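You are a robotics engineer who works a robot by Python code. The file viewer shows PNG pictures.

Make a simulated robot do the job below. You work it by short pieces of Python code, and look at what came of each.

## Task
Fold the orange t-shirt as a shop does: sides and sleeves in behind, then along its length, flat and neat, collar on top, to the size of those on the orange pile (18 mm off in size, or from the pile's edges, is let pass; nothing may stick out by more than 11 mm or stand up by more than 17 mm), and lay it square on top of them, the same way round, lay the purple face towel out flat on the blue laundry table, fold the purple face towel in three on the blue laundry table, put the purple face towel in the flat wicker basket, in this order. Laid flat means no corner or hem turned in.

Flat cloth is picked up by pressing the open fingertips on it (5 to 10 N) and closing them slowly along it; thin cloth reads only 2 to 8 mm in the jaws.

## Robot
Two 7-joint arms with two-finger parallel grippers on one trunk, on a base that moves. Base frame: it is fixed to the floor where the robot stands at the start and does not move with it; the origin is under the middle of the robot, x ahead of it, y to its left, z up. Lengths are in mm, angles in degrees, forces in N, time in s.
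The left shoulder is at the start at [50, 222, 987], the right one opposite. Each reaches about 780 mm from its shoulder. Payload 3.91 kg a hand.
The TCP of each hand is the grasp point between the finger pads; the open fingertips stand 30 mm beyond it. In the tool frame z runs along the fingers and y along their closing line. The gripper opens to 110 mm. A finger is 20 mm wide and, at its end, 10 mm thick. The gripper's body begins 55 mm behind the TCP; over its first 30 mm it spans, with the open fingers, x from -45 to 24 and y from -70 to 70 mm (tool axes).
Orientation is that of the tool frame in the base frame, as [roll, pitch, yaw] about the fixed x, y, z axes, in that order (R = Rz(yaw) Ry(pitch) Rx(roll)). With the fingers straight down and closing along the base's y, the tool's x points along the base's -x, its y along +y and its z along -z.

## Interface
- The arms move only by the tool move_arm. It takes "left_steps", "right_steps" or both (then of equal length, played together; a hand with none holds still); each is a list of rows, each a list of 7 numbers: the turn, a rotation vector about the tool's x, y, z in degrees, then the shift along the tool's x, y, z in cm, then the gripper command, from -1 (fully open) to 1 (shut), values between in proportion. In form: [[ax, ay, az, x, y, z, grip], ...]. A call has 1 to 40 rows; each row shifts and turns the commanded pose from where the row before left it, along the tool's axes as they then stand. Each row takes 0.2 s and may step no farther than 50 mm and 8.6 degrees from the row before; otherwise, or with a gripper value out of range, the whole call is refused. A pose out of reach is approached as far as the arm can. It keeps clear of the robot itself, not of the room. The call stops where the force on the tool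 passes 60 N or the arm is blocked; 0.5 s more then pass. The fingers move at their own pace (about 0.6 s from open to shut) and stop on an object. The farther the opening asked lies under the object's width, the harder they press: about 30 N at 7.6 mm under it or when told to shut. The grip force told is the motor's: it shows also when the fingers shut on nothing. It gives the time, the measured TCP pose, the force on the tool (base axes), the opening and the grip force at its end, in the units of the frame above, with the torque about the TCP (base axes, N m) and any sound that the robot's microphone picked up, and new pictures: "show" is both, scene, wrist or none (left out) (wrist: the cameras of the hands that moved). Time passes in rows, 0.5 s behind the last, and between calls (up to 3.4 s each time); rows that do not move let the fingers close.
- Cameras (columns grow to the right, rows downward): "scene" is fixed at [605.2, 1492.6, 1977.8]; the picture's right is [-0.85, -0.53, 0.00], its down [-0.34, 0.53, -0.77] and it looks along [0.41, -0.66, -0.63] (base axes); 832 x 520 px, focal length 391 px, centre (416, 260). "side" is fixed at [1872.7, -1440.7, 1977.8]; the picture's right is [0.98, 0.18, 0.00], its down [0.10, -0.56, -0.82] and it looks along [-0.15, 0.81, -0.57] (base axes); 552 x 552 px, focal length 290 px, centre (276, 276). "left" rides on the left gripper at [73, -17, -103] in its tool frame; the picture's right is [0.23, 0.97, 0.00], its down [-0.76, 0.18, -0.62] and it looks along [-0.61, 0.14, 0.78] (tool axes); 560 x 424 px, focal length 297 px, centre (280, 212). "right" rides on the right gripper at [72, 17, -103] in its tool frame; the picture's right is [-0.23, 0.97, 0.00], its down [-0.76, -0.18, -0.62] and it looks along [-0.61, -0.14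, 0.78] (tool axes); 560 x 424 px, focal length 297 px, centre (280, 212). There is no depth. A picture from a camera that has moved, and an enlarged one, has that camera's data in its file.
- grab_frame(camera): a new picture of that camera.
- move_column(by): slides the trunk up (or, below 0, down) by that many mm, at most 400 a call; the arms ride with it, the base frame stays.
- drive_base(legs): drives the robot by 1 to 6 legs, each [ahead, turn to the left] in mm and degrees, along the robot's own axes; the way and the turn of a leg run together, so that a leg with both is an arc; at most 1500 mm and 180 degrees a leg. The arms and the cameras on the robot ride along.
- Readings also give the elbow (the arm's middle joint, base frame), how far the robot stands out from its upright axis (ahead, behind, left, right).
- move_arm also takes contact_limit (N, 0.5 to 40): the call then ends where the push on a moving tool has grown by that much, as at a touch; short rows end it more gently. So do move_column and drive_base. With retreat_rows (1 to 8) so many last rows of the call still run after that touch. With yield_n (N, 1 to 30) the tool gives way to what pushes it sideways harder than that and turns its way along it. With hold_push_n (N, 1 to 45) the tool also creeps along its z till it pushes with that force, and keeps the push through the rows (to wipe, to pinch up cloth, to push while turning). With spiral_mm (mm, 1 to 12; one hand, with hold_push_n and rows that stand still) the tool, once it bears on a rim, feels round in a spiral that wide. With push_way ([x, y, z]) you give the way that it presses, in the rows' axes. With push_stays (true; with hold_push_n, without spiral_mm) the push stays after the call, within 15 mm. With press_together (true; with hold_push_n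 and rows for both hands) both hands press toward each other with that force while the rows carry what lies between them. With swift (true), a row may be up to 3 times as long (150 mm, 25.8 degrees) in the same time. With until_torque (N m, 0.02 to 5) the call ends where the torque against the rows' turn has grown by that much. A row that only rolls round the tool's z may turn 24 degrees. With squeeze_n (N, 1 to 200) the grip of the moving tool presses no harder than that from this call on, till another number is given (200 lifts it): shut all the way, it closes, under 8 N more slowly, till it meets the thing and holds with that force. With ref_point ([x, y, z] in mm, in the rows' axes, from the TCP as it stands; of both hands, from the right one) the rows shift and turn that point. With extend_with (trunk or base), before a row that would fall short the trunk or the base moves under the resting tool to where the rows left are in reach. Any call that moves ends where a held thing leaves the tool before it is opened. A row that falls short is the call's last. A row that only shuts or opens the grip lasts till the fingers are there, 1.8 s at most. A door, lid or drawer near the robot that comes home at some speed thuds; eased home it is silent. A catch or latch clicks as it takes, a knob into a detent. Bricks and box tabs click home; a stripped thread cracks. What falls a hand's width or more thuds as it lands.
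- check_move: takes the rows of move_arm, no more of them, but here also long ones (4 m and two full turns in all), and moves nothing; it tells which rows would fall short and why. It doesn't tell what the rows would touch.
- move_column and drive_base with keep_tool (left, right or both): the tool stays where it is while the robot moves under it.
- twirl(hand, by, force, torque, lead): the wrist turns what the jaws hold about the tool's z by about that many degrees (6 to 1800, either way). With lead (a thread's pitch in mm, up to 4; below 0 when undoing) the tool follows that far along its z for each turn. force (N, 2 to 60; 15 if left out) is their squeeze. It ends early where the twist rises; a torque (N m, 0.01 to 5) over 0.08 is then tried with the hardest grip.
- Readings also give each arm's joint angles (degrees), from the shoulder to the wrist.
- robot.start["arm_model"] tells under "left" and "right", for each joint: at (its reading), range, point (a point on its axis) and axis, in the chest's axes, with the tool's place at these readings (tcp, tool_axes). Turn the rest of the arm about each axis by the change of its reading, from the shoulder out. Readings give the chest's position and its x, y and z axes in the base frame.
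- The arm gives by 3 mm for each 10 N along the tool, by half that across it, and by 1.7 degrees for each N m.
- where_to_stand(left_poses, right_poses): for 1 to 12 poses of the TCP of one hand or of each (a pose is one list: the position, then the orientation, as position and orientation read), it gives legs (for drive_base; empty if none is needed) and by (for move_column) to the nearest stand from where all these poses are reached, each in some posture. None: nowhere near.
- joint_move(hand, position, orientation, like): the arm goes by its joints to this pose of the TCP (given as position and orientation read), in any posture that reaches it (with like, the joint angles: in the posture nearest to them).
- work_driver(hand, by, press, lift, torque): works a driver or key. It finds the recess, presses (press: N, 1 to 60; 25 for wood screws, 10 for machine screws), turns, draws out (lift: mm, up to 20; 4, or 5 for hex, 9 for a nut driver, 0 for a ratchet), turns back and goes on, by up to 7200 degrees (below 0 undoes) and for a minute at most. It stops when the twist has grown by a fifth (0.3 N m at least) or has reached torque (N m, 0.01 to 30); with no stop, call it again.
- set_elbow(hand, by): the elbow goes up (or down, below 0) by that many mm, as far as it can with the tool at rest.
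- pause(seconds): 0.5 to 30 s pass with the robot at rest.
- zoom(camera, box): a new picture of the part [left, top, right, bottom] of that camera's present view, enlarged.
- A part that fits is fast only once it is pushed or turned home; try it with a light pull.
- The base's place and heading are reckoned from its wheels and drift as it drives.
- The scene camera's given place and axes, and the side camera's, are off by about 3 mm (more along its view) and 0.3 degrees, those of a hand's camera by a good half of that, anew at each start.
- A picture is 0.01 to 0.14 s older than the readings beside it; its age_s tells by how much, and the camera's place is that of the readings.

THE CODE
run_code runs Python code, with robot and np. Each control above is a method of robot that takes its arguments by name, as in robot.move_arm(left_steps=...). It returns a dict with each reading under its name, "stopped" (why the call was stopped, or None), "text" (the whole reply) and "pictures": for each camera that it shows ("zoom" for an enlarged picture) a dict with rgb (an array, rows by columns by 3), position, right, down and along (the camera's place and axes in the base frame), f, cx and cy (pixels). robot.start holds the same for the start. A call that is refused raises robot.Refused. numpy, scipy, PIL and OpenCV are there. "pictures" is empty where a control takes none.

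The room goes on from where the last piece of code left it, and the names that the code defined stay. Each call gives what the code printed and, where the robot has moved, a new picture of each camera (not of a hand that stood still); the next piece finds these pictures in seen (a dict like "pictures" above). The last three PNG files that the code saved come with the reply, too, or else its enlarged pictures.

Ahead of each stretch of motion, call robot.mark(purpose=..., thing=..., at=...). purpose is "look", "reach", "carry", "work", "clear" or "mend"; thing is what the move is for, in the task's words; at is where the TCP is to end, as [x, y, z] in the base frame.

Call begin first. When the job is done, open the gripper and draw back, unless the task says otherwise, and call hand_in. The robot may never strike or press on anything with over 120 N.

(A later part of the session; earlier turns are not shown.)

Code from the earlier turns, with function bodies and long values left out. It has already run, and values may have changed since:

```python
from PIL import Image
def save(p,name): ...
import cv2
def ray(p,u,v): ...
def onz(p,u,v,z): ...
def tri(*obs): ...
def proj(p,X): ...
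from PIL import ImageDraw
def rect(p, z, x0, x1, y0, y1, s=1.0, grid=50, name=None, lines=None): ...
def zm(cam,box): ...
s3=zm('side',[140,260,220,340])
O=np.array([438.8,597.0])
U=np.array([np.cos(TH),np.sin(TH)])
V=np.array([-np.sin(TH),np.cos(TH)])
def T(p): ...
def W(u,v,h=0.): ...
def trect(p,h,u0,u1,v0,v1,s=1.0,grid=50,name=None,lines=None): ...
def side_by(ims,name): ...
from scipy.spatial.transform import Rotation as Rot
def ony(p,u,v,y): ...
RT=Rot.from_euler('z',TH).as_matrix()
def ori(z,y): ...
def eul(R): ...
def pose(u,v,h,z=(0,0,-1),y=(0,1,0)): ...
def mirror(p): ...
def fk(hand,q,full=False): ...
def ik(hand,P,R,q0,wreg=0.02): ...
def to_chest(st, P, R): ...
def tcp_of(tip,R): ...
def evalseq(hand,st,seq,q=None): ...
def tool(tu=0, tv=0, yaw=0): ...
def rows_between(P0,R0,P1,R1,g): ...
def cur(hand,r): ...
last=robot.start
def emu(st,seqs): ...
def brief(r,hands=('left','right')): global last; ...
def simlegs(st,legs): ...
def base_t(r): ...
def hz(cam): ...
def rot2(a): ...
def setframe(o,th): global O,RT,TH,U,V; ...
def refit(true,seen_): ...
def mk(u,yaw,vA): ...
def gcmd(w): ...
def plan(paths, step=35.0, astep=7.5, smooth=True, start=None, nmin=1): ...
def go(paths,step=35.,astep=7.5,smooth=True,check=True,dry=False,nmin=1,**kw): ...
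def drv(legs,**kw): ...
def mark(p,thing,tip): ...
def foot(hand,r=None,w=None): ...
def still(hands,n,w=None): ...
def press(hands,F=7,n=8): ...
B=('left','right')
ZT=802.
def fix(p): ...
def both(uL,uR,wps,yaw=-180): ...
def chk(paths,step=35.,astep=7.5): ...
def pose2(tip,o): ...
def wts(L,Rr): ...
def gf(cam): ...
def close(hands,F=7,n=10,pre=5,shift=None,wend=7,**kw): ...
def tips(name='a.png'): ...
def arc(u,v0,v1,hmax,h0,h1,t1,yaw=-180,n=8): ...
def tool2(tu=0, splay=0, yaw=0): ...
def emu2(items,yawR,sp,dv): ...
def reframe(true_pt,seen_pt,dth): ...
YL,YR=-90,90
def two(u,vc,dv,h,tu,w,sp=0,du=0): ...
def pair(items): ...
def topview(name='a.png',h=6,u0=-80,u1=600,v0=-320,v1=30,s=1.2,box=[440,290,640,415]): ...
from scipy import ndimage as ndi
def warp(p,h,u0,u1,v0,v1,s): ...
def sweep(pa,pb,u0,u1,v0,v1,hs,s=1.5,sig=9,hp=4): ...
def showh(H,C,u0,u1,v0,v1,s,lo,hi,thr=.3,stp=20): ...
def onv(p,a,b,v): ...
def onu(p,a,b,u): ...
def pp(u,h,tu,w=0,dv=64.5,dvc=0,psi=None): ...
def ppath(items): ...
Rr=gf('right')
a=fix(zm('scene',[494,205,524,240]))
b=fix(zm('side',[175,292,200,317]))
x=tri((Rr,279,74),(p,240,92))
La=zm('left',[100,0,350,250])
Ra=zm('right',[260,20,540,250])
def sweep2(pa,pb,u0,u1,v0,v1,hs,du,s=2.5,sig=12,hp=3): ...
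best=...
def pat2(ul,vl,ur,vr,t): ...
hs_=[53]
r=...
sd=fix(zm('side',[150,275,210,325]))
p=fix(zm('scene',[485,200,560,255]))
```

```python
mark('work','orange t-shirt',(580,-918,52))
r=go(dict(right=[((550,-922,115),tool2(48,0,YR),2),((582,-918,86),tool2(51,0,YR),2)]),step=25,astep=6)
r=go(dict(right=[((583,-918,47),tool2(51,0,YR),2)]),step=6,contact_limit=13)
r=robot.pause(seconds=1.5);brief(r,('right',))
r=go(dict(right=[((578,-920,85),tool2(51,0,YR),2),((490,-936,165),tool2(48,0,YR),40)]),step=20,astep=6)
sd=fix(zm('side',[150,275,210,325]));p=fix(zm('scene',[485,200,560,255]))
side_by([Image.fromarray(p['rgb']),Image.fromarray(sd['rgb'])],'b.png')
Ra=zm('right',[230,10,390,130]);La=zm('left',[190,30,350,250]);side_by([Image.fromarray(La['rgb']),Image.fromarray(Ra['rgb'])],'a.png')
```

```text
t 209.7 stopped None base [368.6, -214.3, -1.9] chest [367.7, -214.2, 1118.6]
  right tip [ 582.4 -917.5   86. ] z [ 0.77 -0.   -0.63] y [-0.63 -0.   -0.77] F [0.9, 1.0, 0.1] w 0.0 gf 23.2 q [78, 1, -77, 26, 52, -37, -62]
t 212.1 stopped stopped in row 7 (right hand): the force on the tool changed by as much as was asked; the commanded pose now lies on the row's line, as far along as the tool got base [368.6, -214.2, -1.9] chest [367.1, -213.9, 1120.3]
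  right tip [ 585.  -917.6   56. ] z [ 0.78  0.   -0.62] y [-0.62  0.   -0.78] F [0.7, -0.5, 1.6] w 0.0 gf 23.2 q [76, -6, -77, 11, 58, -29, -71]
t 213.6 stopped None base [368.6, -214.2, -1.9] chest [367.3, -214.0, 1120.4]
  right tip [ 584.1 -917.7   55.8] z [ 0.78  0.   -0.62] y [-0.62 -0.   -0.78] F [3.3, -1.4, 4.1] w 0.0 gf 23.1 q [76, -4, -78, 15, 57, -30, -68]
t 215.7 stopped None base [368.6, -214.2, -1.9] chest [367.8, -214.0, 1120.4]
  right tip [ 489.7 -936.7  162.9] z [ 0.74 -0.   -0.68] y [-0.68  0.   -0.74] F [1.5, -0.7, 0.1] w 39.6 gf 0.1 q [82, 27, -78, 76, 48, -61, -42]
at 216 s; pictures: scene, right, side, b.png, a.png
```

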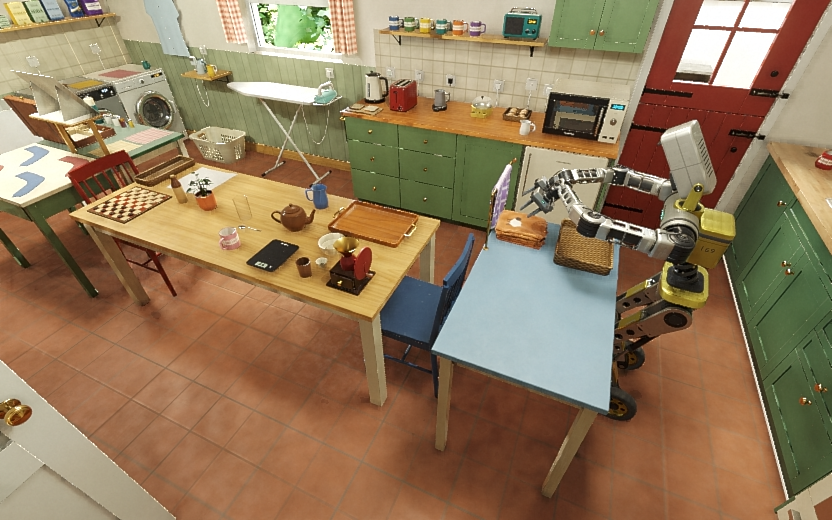

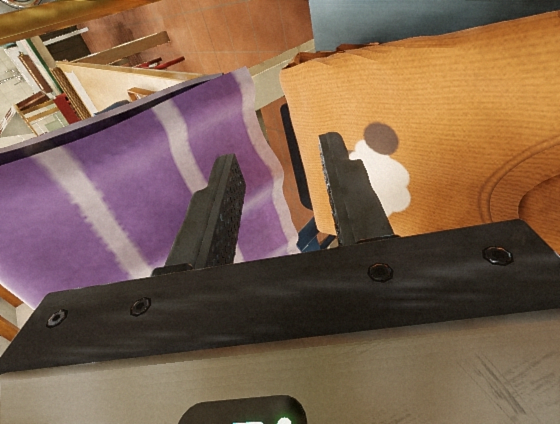

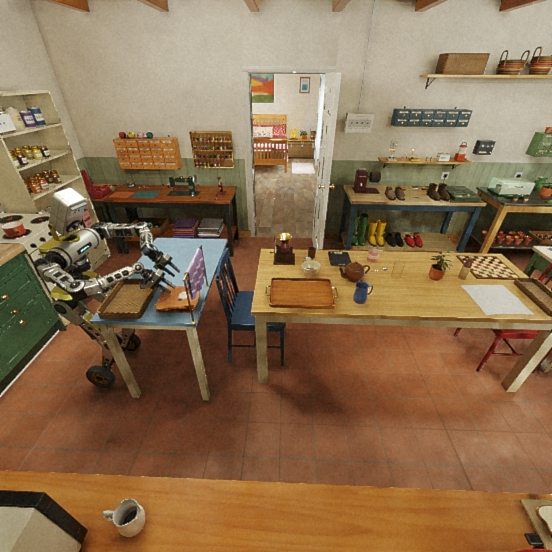

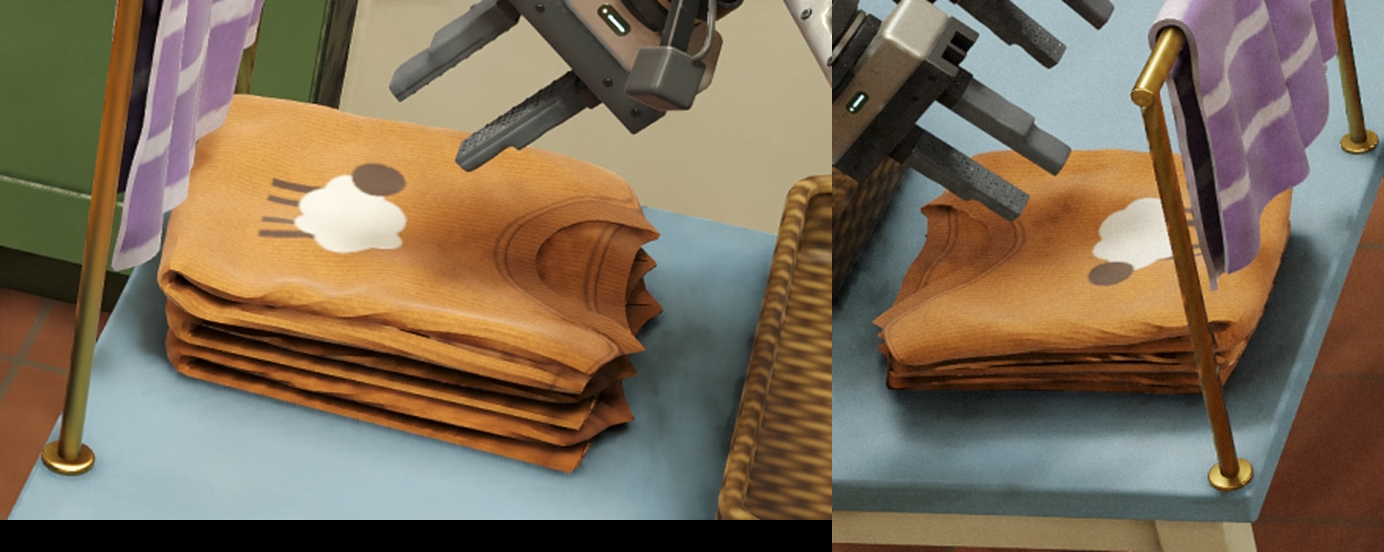

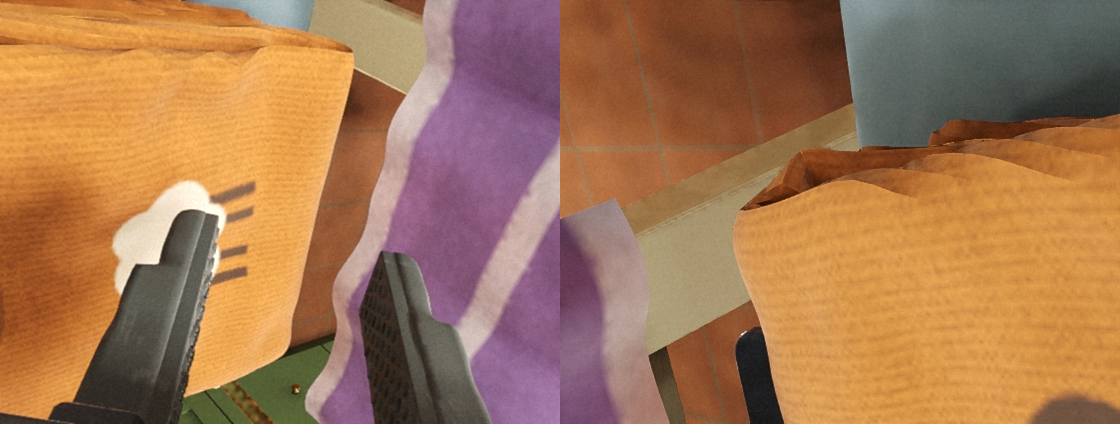

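```python
t1=fix(zm('scene',[475,155,535,240]));t2=fix(zm('side',[170,240,215,305]))
side_by([Image.fromarray(t1['rgb']),Image.fromarray(t2['rgb'])],'a.png')
L=gf('left');Rr=gf('right')
def urect(p,u,v0,v1,h0,h1,s=2.,grid=50):
    Hh=int((h1-h0)*s);Wd=int((v1-v0)*s)
    A,Bv=np.meshgrid(h1-(np.arange(Hh)+.5)/s,v1-(np.arange(Wd)+.5)/s,indexing='ij')
    P=np.stack([O[0]+u*U[0]+Bv*V[0],O[1]+u*U[1]+Bv*V[1],ZT+A],-1)
    uv=proj(p,P).astype(np.float32);uv[((P-np.array(p['position']))@np.array(p['along']))<1]=-10
    I=Image.fromarray(cv2.remap(p['rgb'],uv[...,0]-.5,uv[...,1]-.5,cv2.INTER_CUBIC));d=ImageDraw.Draw(I,'RGBA')
    for x in np.arange(np.ceil(h0/grid)*grid,h1,grid): d.line([(0,(h1-x)*s),(Wd,(h1-x)*s)],fill=(0,0,0,70)); d.text((2,(h1-x)*s),str(int(x)),fill=(255,0,0,255))
    for y in np.arange(np.ceil(v0/grid)*grid,v1,grid): d.line([((v1-y)*s,0),((v1-y)*s,Hh)],fill=(0,0,0,70)); d.text(((v1-y)*s+1,2),str(int(y)),fill=(255,0,0,255))
    return I
side_by([urect(L,588,-1040,-650,40,340,1.8),urect(Rr,588,-1040,-650,40,340,1.8)],'b.png')
side_by([urect(t1,590,-1040,-650,40,340,1.8),urect(t2,606,-1040,-650,40,340,1.8)],'c.png')
```

```text
at 216 s; pictures: a.png, b.png, c.png
```

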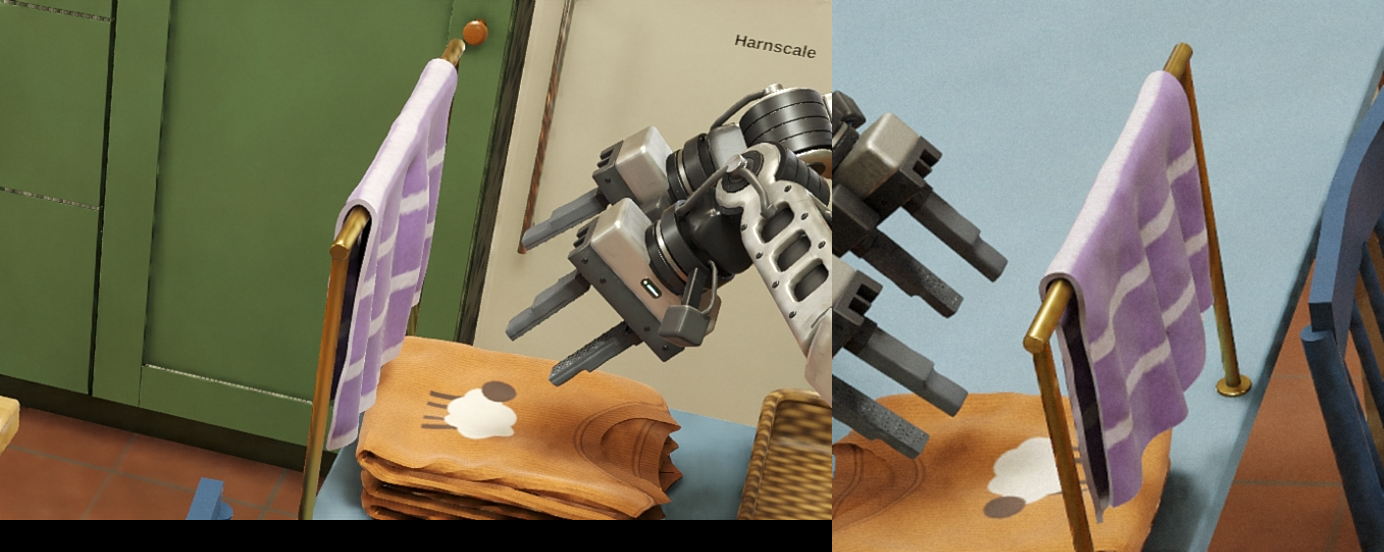

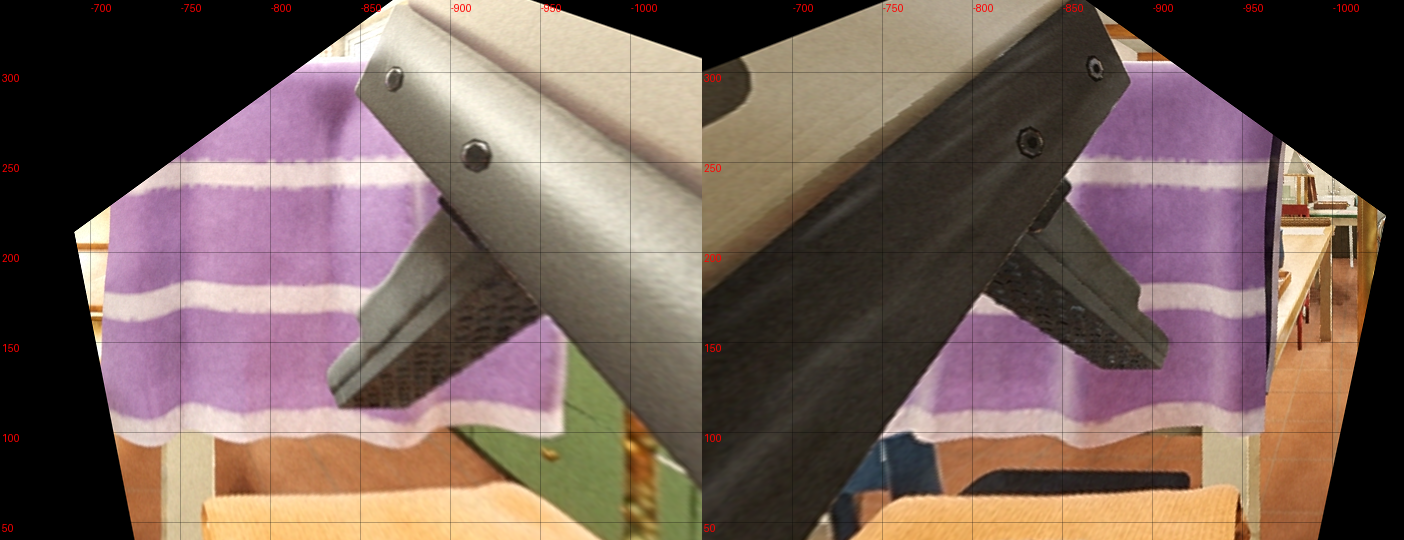

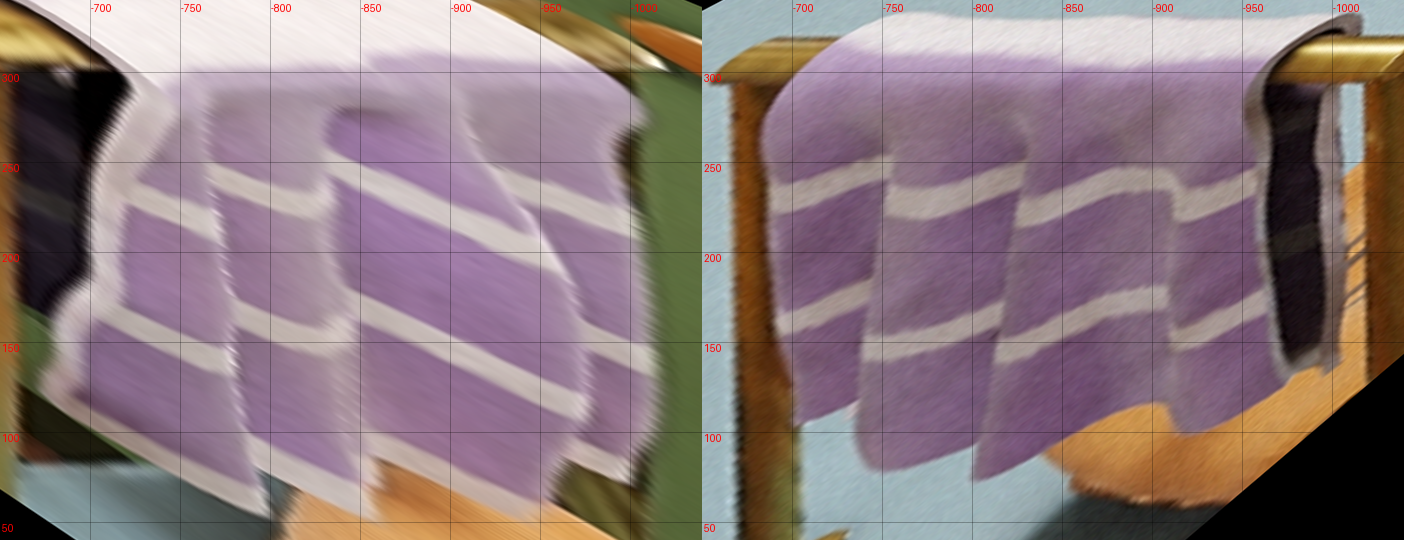

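```python
c1=fix(zm('scene',[484,205,504,233]));c2=fix(zm('side',[183,282,201,303]))
side_by([Image.fromarray(c1['rgb']),Image.fromarray(c2['rgb'])],'a.png')
c3=zm('right',[110,30,290,166]);c4=zm('left',[330,0,510,136])
side_by([Image.fromarray(c4['rgb']),Image.fromarray(c3['rgb'])],'b.png')
print(T(L['position']),T(Rr['position']),T(t1['position']),T(t2['position']))
```

```text
[ 371.7 -712.4  259.7] [  379.6 -1008.9   239.6] [ 297.   861.2 1169.8] [ 1117.  -2227.3  1169.8]
at 216 s; pictures: a.png, b.png
```

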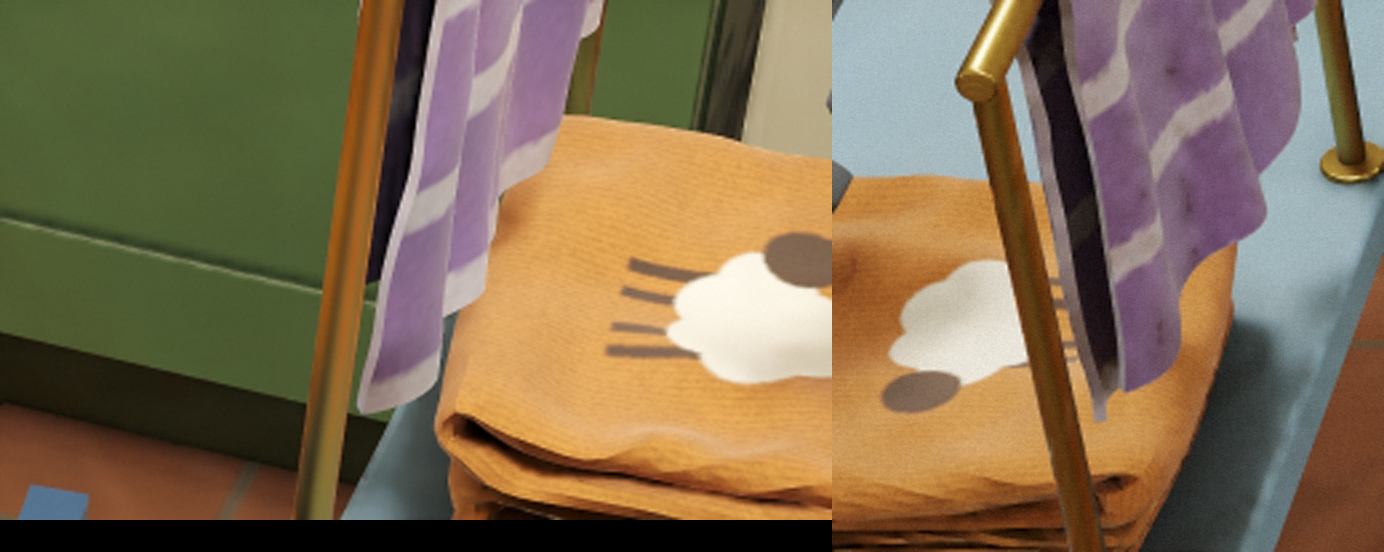

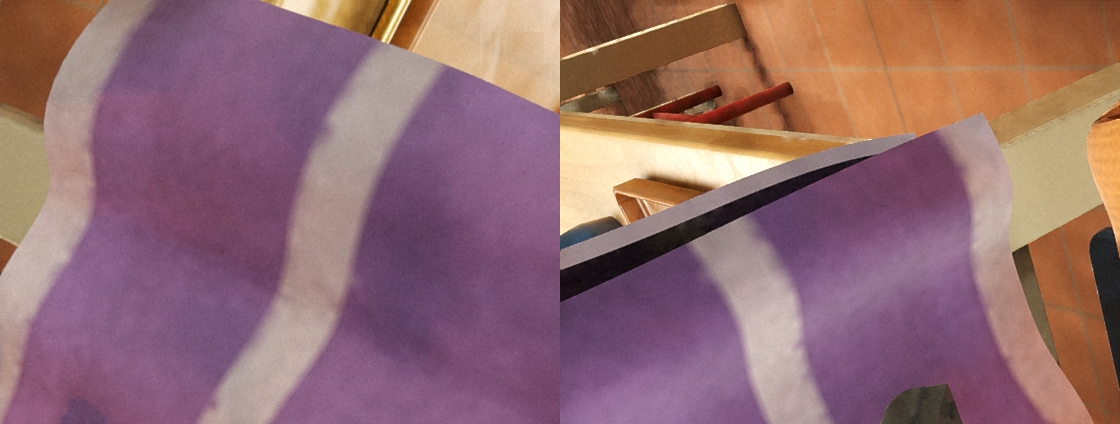

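```python
for n,obs in[('nearR',[(c3,423,113),(c2,265,421)]),('farR',[(c3,353,134),(c2,290,390)]),('stripeR',[(c3,160,228),(c2,255,335)])]:
    x=tri(*obs);print(n,T(x[0]),x[1])
print('nearL',[onv(c1,360,412,v) for v in(-695,-705,-715)])
print('farL',[onv(c1,372,287,v) for v in(-705,-730,-760)])
print('Ledge',onv(c1,397,215,-707),onu(L,*[(380/560*180+330),(40/424*136)],590))
for q_ in[(180,0),(380,40),(560,112)]: print(onu(c4,*q_,590))
print('rail',T(tri((t1,341,247),(t2,350,47))[0]),T(tri((t1,459,44),(t2,203,344))[0]))
print('top corners',T(tri((t1,358,201),(t2,330,70))[0]),T(tri((t1,440,58),(t2,230,272))[0]))
print('posts',T(tri((t1,322,400),(t2,372,200))[0]), onv(t2,402,387,-671),onv(fix(s3),367,425,-1019))
```

```text
nearR [ 587.9 -961.7  100.8] [0.9, 0.9]
farR [ 599.2 -961.4  115.1] [1.0, 1.0]
stripeR [ 598.1 -967.7  160.7] [11.2, 11.2]
nearL [array([ 593.3, -695. ,  105.1]), array([ 595.2, -705. ,   98.2]), array([ 597.1, -715. ,   91.4])]
farL [array([ 597. , -705. ,  142.6]), array([ 601.8, -730. ,  126.2]), array([ 607.6, -760. ,  106.5])]
Ledge [ 593.2 -707.   167.6] [ 590.  -706.8  163.3]
[ 590.  -709.4  117. ]
[ 590.  -706.8  163.3]
[ 590.  -709.7  199.5]
rail [ 599.5 -661.3  301.4] [  599.5 -1029.8   299.5]
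top corners [ 601.  -714.   311.8] [ 602.3 -970.8  312.3]
posts [ 597.3 -662.1  170.1] [ 6.001e+02 -6.710e+02  3.000e-01] [ 5.981e+02 -1.019e+03  3.000e-01]
at 216 s; pictures: none, as the robot has not moved
```

```python
def toolzx(z,x):
    z=np.array(z,float);z/=np.linalg.norm(z);x=np.array(x,float);x-=z*(x@z);x/=np.linalg.norm(x)
    return RT@np.stack([x,np.cross(z,x),z],1)
def diag(sg,yaw=35,pitch=20,roll=0):
    # sg=+1 left hand (fingers toward -v), -1 right; roll: whole hand turned about v, top going forward
    y,pt=np.radians(yaw),np.radians(pitch)
    R=toolzx((np.cos(y)*np.cos(pt),-sg*np.sin(y)*np.cos(pt),-np.sin(pt)),(0,0,1))
    return RT@Rot.from_euler('y',roll,degrees=True).as_matrix()@RT.T@R
RL,RR=diag(1,35),diag(-1,37)
fL,fR=RT.T@RL[:,2],RT.T@RR[:,2]
cL=np.array([598.,-736,102]);cR=np.array([591.,-933,104])
mark('reach','purple face towel',tuple(cL))
pre=dict(left=[((480,-735,165),diag(1,20,35)@Rot.from_euler('z',-30,degrees=True).as_matrix(),44),(tuple(cL-75*fL+[0,0,8]),RL,44)],
         right=[((490,-960,165),diag(-1,20,35)@Rot.from_euler('z',30,degrees=True).as_matrix(),44),(tuple(cR-75*fR+[0,0,8]),RR,44)])
for h in B:
    print(h,[(RT.T@w[1][:,0]).round(2) for w in pre[h]],(RT.T@cur(h,last)[1][:,0]).round(2),pre[h][1][0])
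print(chk(pre))
```

```text
left [array([0.64, 0.3 , 0.71]), array([ 0.28, -0.2 ,  0.94])] [ 0.  1. -0.] (np.float64(540.2686651509957), np.float64(-695.5760841478183), np.float64(135.65151074942514))
right [array([ 0.64, -0.3 ,  0.71]), array([0.27, 0.21, 0.94])] [-0. -1. -0.] (np.float64(534.7146078383226), np.float64(-975.414085225056), np.float64(137.65151074942514))
(16, 'right hand would fall short: row 14, 15, 16 (row 14: joint 7 at its end (1 is at the shoulder); short by 13.0 mm and 7.0 degrees; another posture of the arm reaches the last pose; with extend_with the robot looks for a place from which the rows are in reach)')
at 216 s; pictures: scene, side
```

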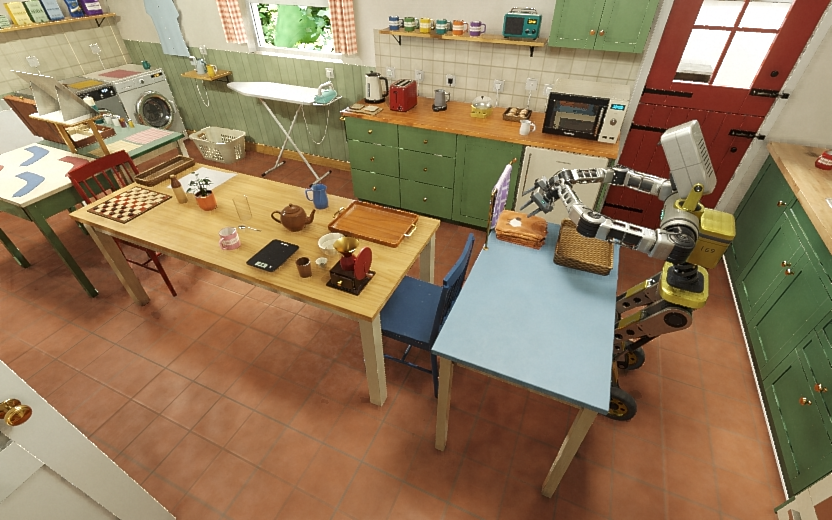

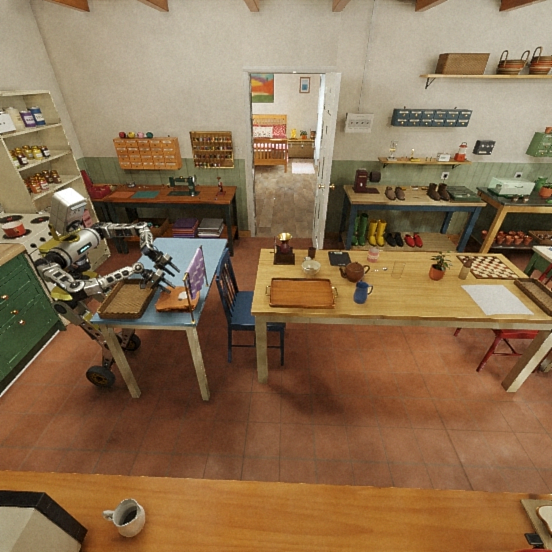

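```python
def diag(sg,yaw=35,pitch=20,roll=0):
    y,pt=np.radians(yaw),np.radians(pitch)
    R=toolzx((np.cos(y)*np.cos(pt),-sg*np.sin(y)*np.cos(pt),-np.sin(pt)),(0,0,-1))
    return RT@Rot.from_euler('y',roll,degrees=True).as_matrix()@RT.T@R
RL,RR=diag(1,35),diag(-1,37)
def emu3(items):
    kw={}
    for hand,i in(('left',1),('right',2)):
        P,R=cur(hand,last);rows=[]
        for it in items:
            tip,Rw=it[i];Pc,Rc=to_chest(it[0],tcp_of(tuple(tip),Rw),Rw)
            A=np.array(last['chest axes']).T;P1=A@Pc+np.array(last['chest position']);R1=A@Rc
            rows.append(rows_between(P,R,P1,R1,0.3));P,R=P1,R1
        kw[hand+'_steps']=rows
    return robot.check_move(**kw)['text']
S0=(-177.6,-727.6,-7.8,134)
for hd,tr in[(-7.8,50),(-3,50),(-2,80),(0,80)]:
    S1=(-177.6,-727.6,hd,tr);S2=(-177.6,-727.6,hd,240);S3=(-215,-420,0,240)
    it=[(S0,(cL-75*fL,RL),(cR-75*fR,RR)),(S1,(cL-75*fL,RL),(cR-75*fR,RR)),(S1,(cL+4*fL,RL),(cR+4*fR,RR)),(S1,((520,-730,130),RL),((520,-940,130),RR)),
        (S2,((480,-730,320),diag(1,35,20,30)),((480,-940,320),diag(-1,37,20,30))),(S2,((280,-730,560),diag(1,35,20,30)),((280,-940,560),diag(-1,37,20,30))),
        (S3,((460,-315,450),diag(1,35,20,20)),((460,-525,450),diag(-1,37,20,20))),(S3,((250,-315,220),diag(1,35,20,45)),((250,-525,220),diag(-1,37,20,45))),(S3,((50,-315,15),diag(1,35,20,65)),((50,-525,15),diag(-1,37,20,65)))]
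    print(hd,tr,emu3(it))
```

```text
-7.8 50 right hand would fall short: row 3 (row 3: the arm is stretched; short by 17.0 mm and 0.0 degrees; another posture of the arm reaches the last pose; with extend_with the robot looks for a place from which the rows are in reach)
-3 50 every row is in reach
-2 80 every row is in reach
0 80 every row is in reach
at 216 s; pictures: scene, side
```

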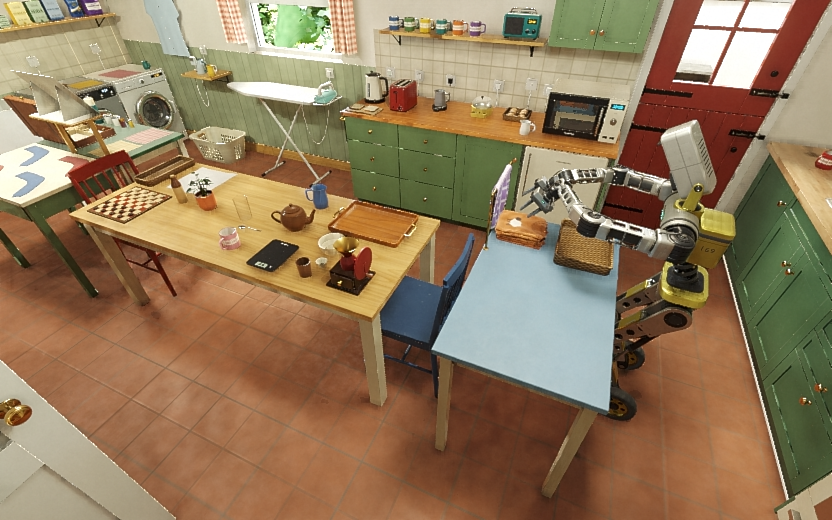

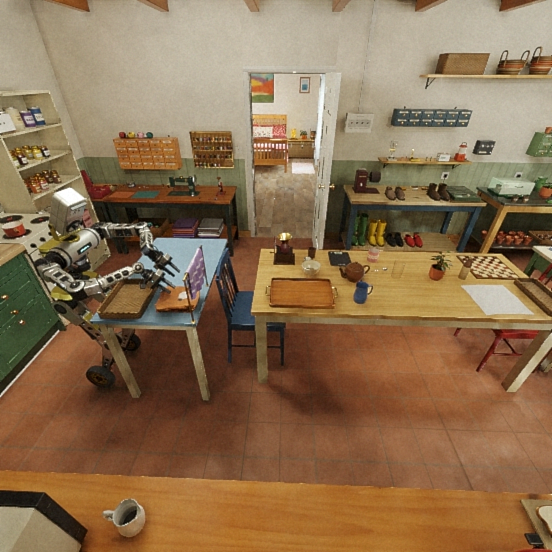

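```python
drv([[0,6]])
fL,fR=RT.T@RL[:,2],RT.T@RR[:,2]
r=go(dict(left=[(tuple(cL-65*fL+[0,0,62]),RL,44)],right=[(tuple(cR-65*fR+[0,0,62]),RR,44)]),step=25)
r=robot.move_column(by=-60);brief(r)
```

```text
t 216.7 stopped None base [364.4, -213.8, 4.0] chest [367.7, -214.4, 1120.4]
table base [-181.8 -726.7   -1.9] []
t 219.4 stopped None base [364.4, -213.7, 4.0] chest [367.6, -214.0, 1121.0]
  left tip [ 547.8 -700.6  185.9] z [ 0.77 -0.54 -0.34] y [ 0.57  0.82 -0.01] F [0.5, 1.3, -0.8] w 43.0 gf 0.0 q [70, 24, -66, 68, 57, -28, 11]
  right tip [ 542.4 -970.   188.1] z [ 0.75  0.57 -0.34] y [-0.6  0.8  0. ] F [-1.3, 1.2, 0.6] w 42.6 gf 0.1 q [64, 34, -44, 56, 98, -43, -46]
t 220.7 stopped None base [364.4, -213.7, 4.0] chest [367.7, -214.1, 1060.3]
  left tip [ 547.9 -700.5  126.8] z [ 0.77 -0.54 -0.34] y [ 0.57  0.82 -0.  ] F [1.8, 1.4, -0.4] w 43.0 gf 0.2 q [71, 24, -67, 68, 58, -27, 12]
  right tip [ 542.2 -969.6  128.9] z [ 0.75  0.57 -0.34] y [-0.6  0.8  0. ] F [0.6, -2.9, 3.0] w 42.6 gf 0.0 q [65, 35, -46, 56, 100, -42, -46]
at 221 s; pictures: scene, right, left, side
```

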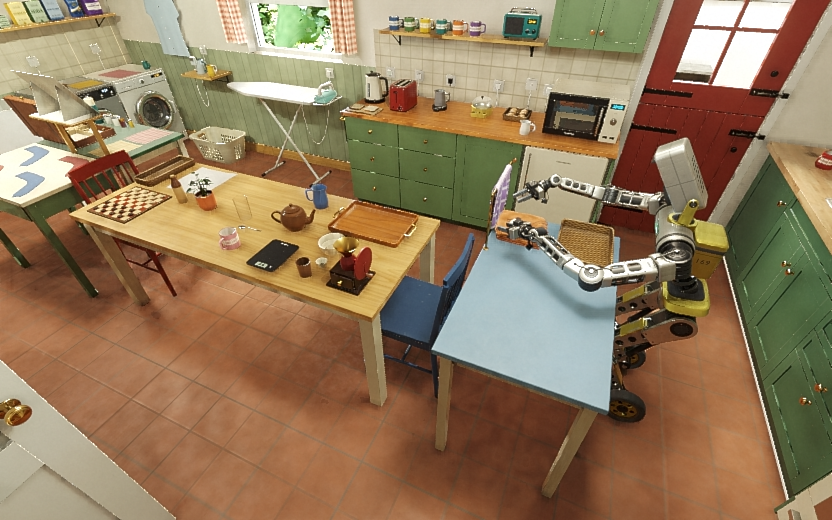

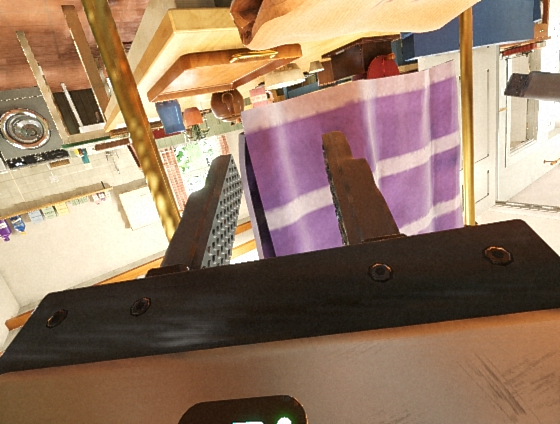

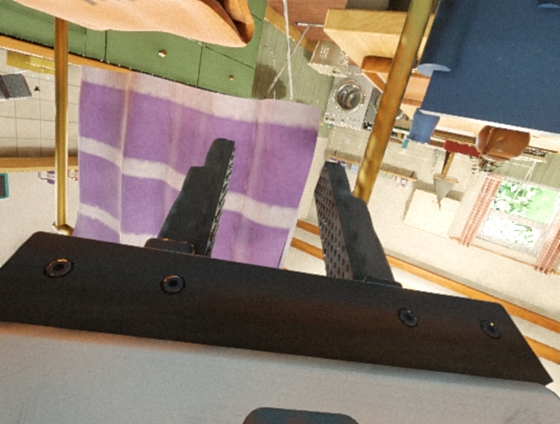

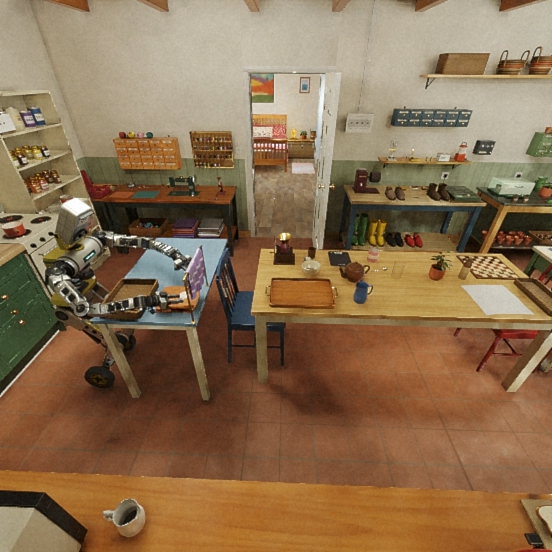

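```python
L=gf('left');Rr=gf('right')
a1=zm('left',[270,80,410,186]);a2=zm('right',[420,40,500,100.6]);a3=zm('right',[190,90,310,181]);a4=zm('left',[45,40,125,100.6])
side_by([Image.fromarray(a1['rgb']),Image.fromarray(a2['rgb'])],'a.png');side_by([Image.fromarray(a3['rgb']),Image.fromarray(a4['rgb'])],'b.png')
for n,obs in[('nearL',[(L,320,102),(Rr,457,61)]),('nearR',[(Rr,241,109),(L,80,66)])]:
    x=tri(*obs);print(n,T(x[0]),x[1])
def post(o1,o2):
    (p1,a,b),(p2,c,d)=o1,o2;A,da=ray(p1,a,b);Bq,db=ray(p2,c,d)
    t=np.linalg.solve(np.array([da[:2],-db[:2]]).T,(Bq-A)[:2]);return T(A+t[0]*da),T(Bq+t[1]*db)
print(post((L,389,108),(Rr,467,60)),post((Rr,128,100),(L,61,70)))
```

```text
nearL [ 593.9 -707.8   91.8] [0.9, 0.9]
nearR [ 588.  -961.1   99.3] [2.6, 2.6]
(array([ 604.2, -668.9,   86. ]), array([ 604.2, -668.9,   92.9])) (array([  599.6, -1020.4,    80.1]), array([  599.6, -1020.4,   110.3]))
at 221 s; pictures: a.png, b.png
```

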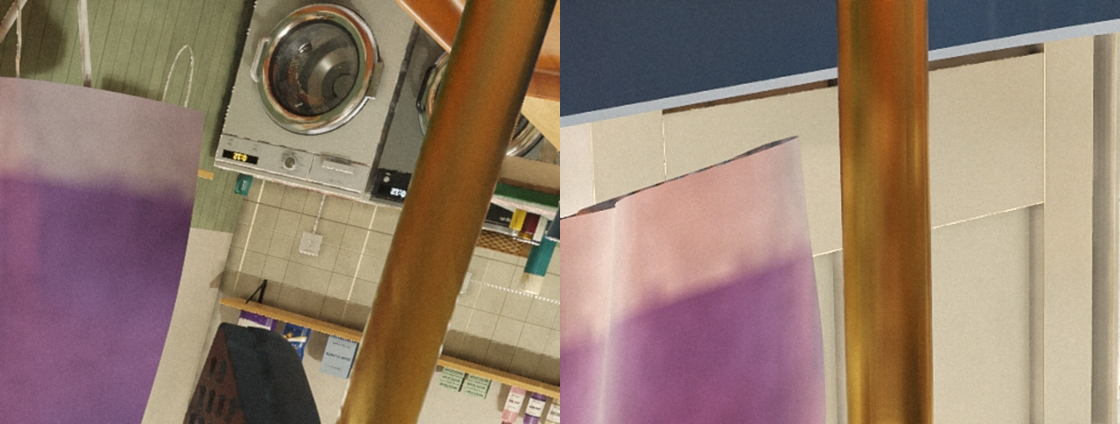

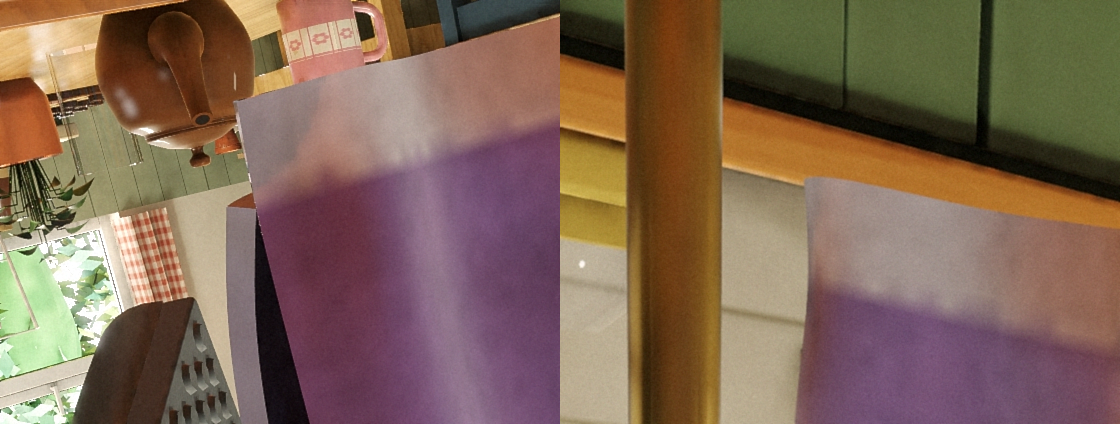

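```python
cL=np.array([599.,-735.5,94]);cR=np.array([593.,-934.5,101])
r=go(dict(left=[(tuple(cL-32*fL),RL,44),(tuple(cL),RL,44)],right=[(tuple(cR-32*fR),RR,44),(tuple(cR),RR,44)]),step=12)
tips()
```

```text
t 222.3 stopped None base [364.4, -213.7, 4.0] chest [367.6, -214.1, 1060.3]
  left tip [ 599.1 -734.7   93.3] z [ 0.77 -0.54 -0.34] y [0.57 0.82 0.  ] F [1.9, 1.2, -1.1] w 43.0 gf 0.1 q [73, 7, -66, 36, 83, -20, -22]
  right tip [ 593.  -934.8  101.1] z [ 0.75  0.56 -0.34] y [-0.6  0.8  0. ] F [-0.8, -2.1, 1.6] w 42.6 gf 0.1 q [72, 18, -42, 27, 103, -43, -64]
at 223 s; pictures: scene, right, left, side, a.png
```

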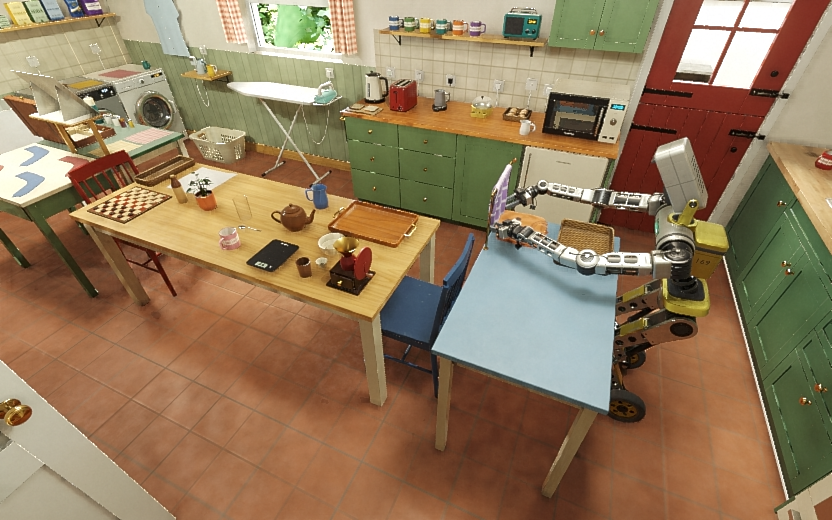

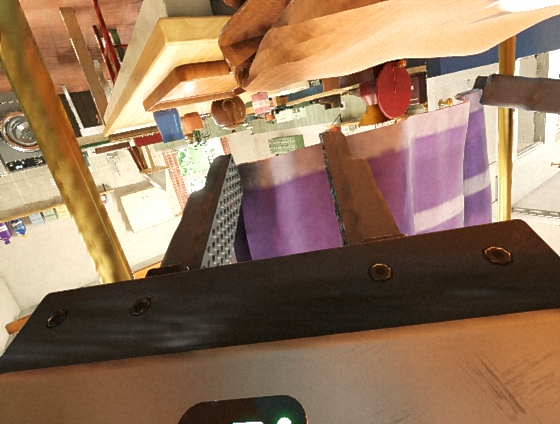

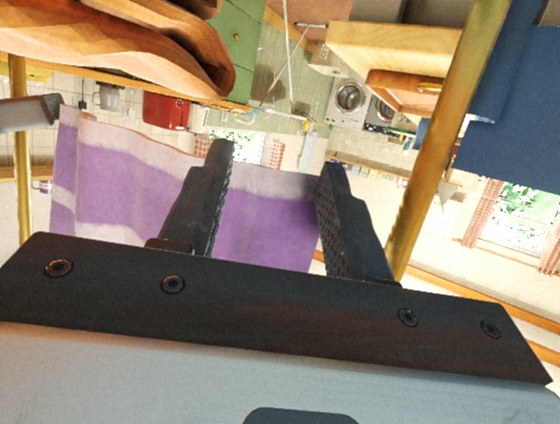

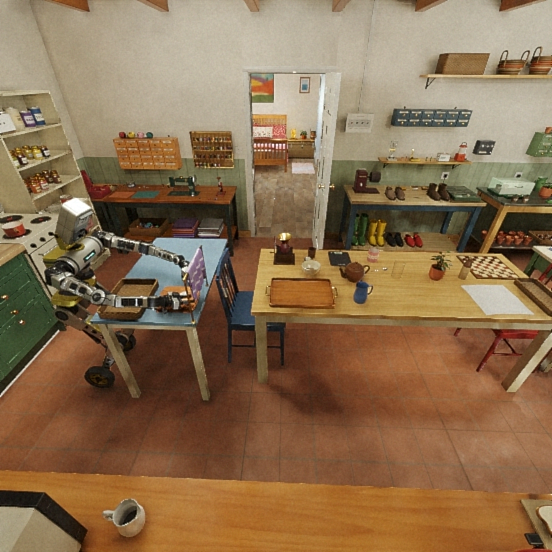

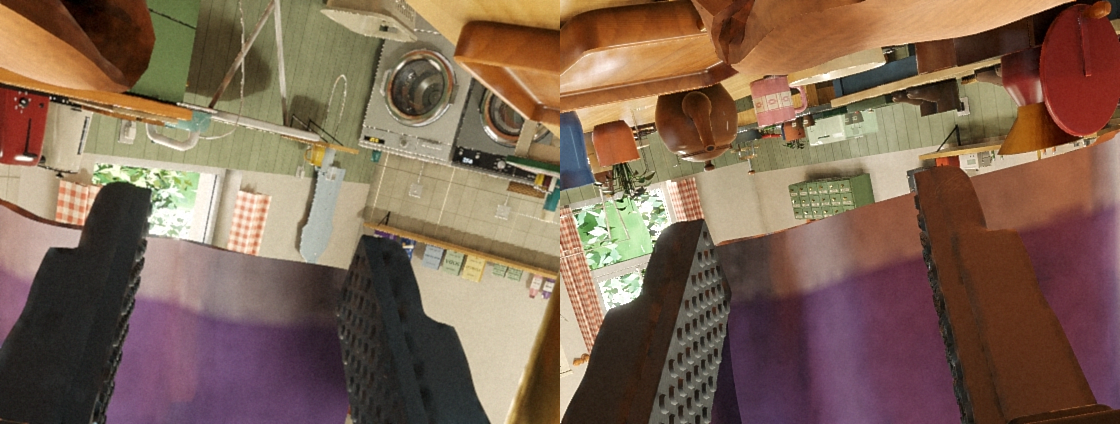

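```python
L=gf('left');Rr=gf('right')
print(proj(L,W(594,-708,92)),proj(Rr,W(588,-961,99)))
def tipbox(hand,p):
    P,R=cur(hand,last);tip=P+30*R[:,2];w=last[hand+'_grip_width']
    return [[proj(p,tip+R[:,0]*a+R[:,1]*s*w/2-R[:,2]*b).round() for a,b in[(10,0),(-10,0),(10,20),(-10,20)]] for s in(1,-1)]
print(tipbox('left',L),tipbox('right',Rr))
a1=zm('right',[440,70,520,130.6]);a2=zm('left',[25,80,105,140.6]);side_by([Image.fromarray(a1['rgb']),Image.fromarray(a2['rgb'])],'a.png')
c1=fix(zm('scene',[482,205,512,240]));c2=fix(zm('side',[178,280,203,305]))
side_by([Image.fromarray(c1['rgb']),Image.fromarray(c2['rgb'])],'b.png')
```

```text
[324.96388048 177.62402443] [236.82896346 176.75733527]
[[array([327., 156.]), array([315., 188.]), array([333., 177.]), array([319., 212.])], [array([241., 137.]), array([236., 173.]), array([237., 157.]), array([231., 195.])]] [[array([319., 139.]), array([324., 174.]), array([323., 159.]), array([329., 196.])], [array([234., 157.]), array([246., 190.]), array([228., 178.]), array([242., 213.])]]
at 223 s; pictures: a.png, b.png
```

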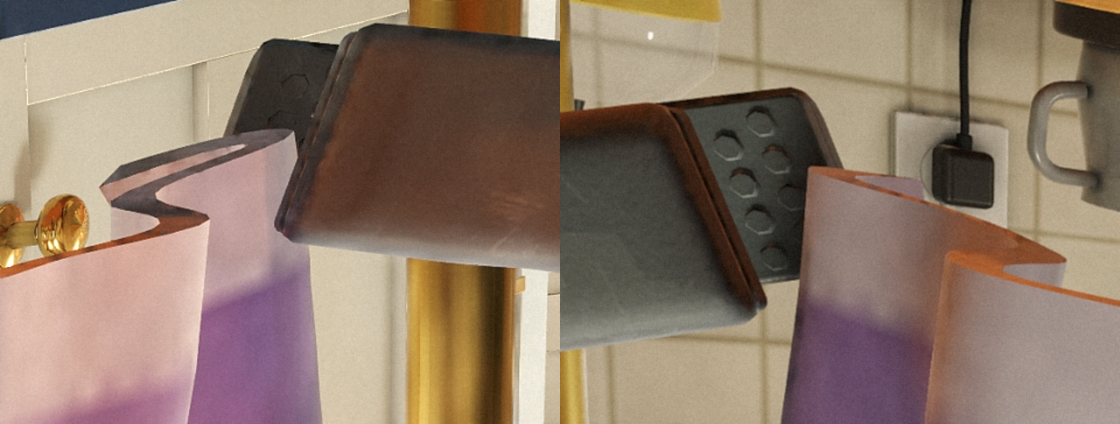

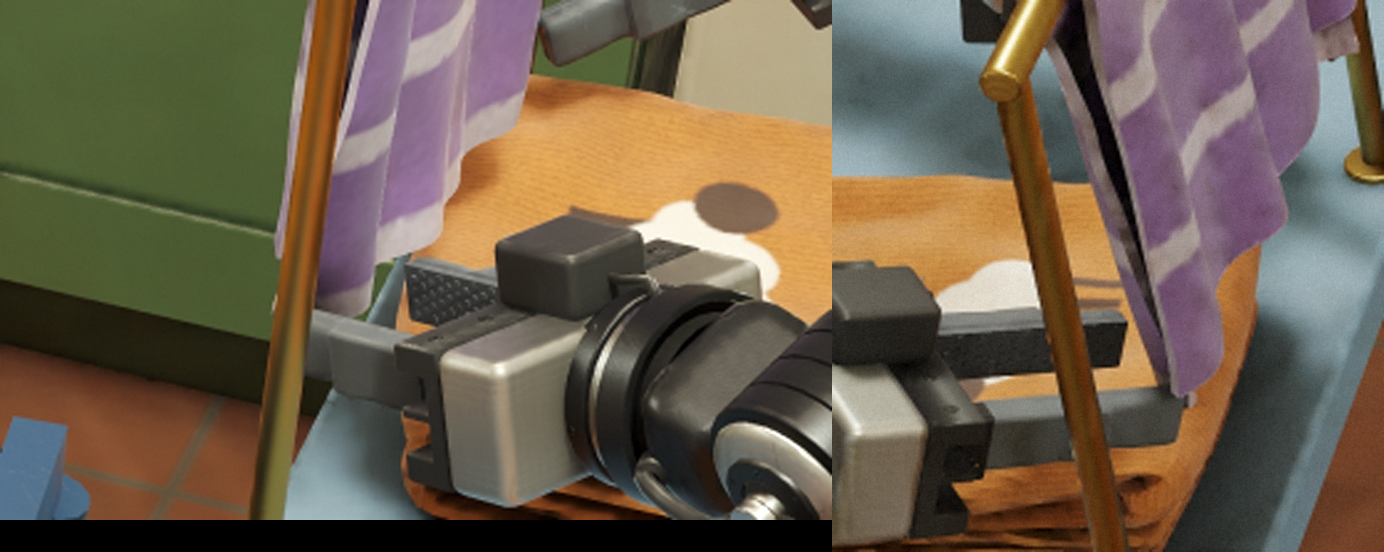

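```python
mark('mend','purple face towel',tuple(cL))
nL,nR=RT.T@RL[:,1],-RT.T@RR[:,1];print(nL,nR)
r=go(dict(left=[(tuple(cL-32*fL+4*nL),RL,52)],right=[(tuple(cR-32*fR+4*nR),RR,52)]),step=10)
L=gf('left');Rr=gf('right');tips()
```

```text
[0.57357644 0.81915204 0.        ] [ 0.60181502 -0.79863551  0.        ]
t 223.9 stopped None base [364.4, -213.7, 4.0] chest [367.8, -214.1, 1061.2]
  left tip [ 576.4 -715.9  104.7] z [ 0.77 -0.54 -0.35] y [ 0.57  0.82 -0.  ] F [2.4, 1.6, -1.3] w 52.0 gf 0.1 q [74, 17, -72, 53, 69, -21, 1]
  right tip [ 571.3 -955.9  110.7] z [ 0.75  0.57 -0.34] y [-0.6  0.8 -0. ] F [0.9, 0.2, 1.4] w 51.6 gf 0.0 q [67, 26, -43, 42, 101, -43, -56]
at 224 s; pictures: scene, right, left, side, a.png
```

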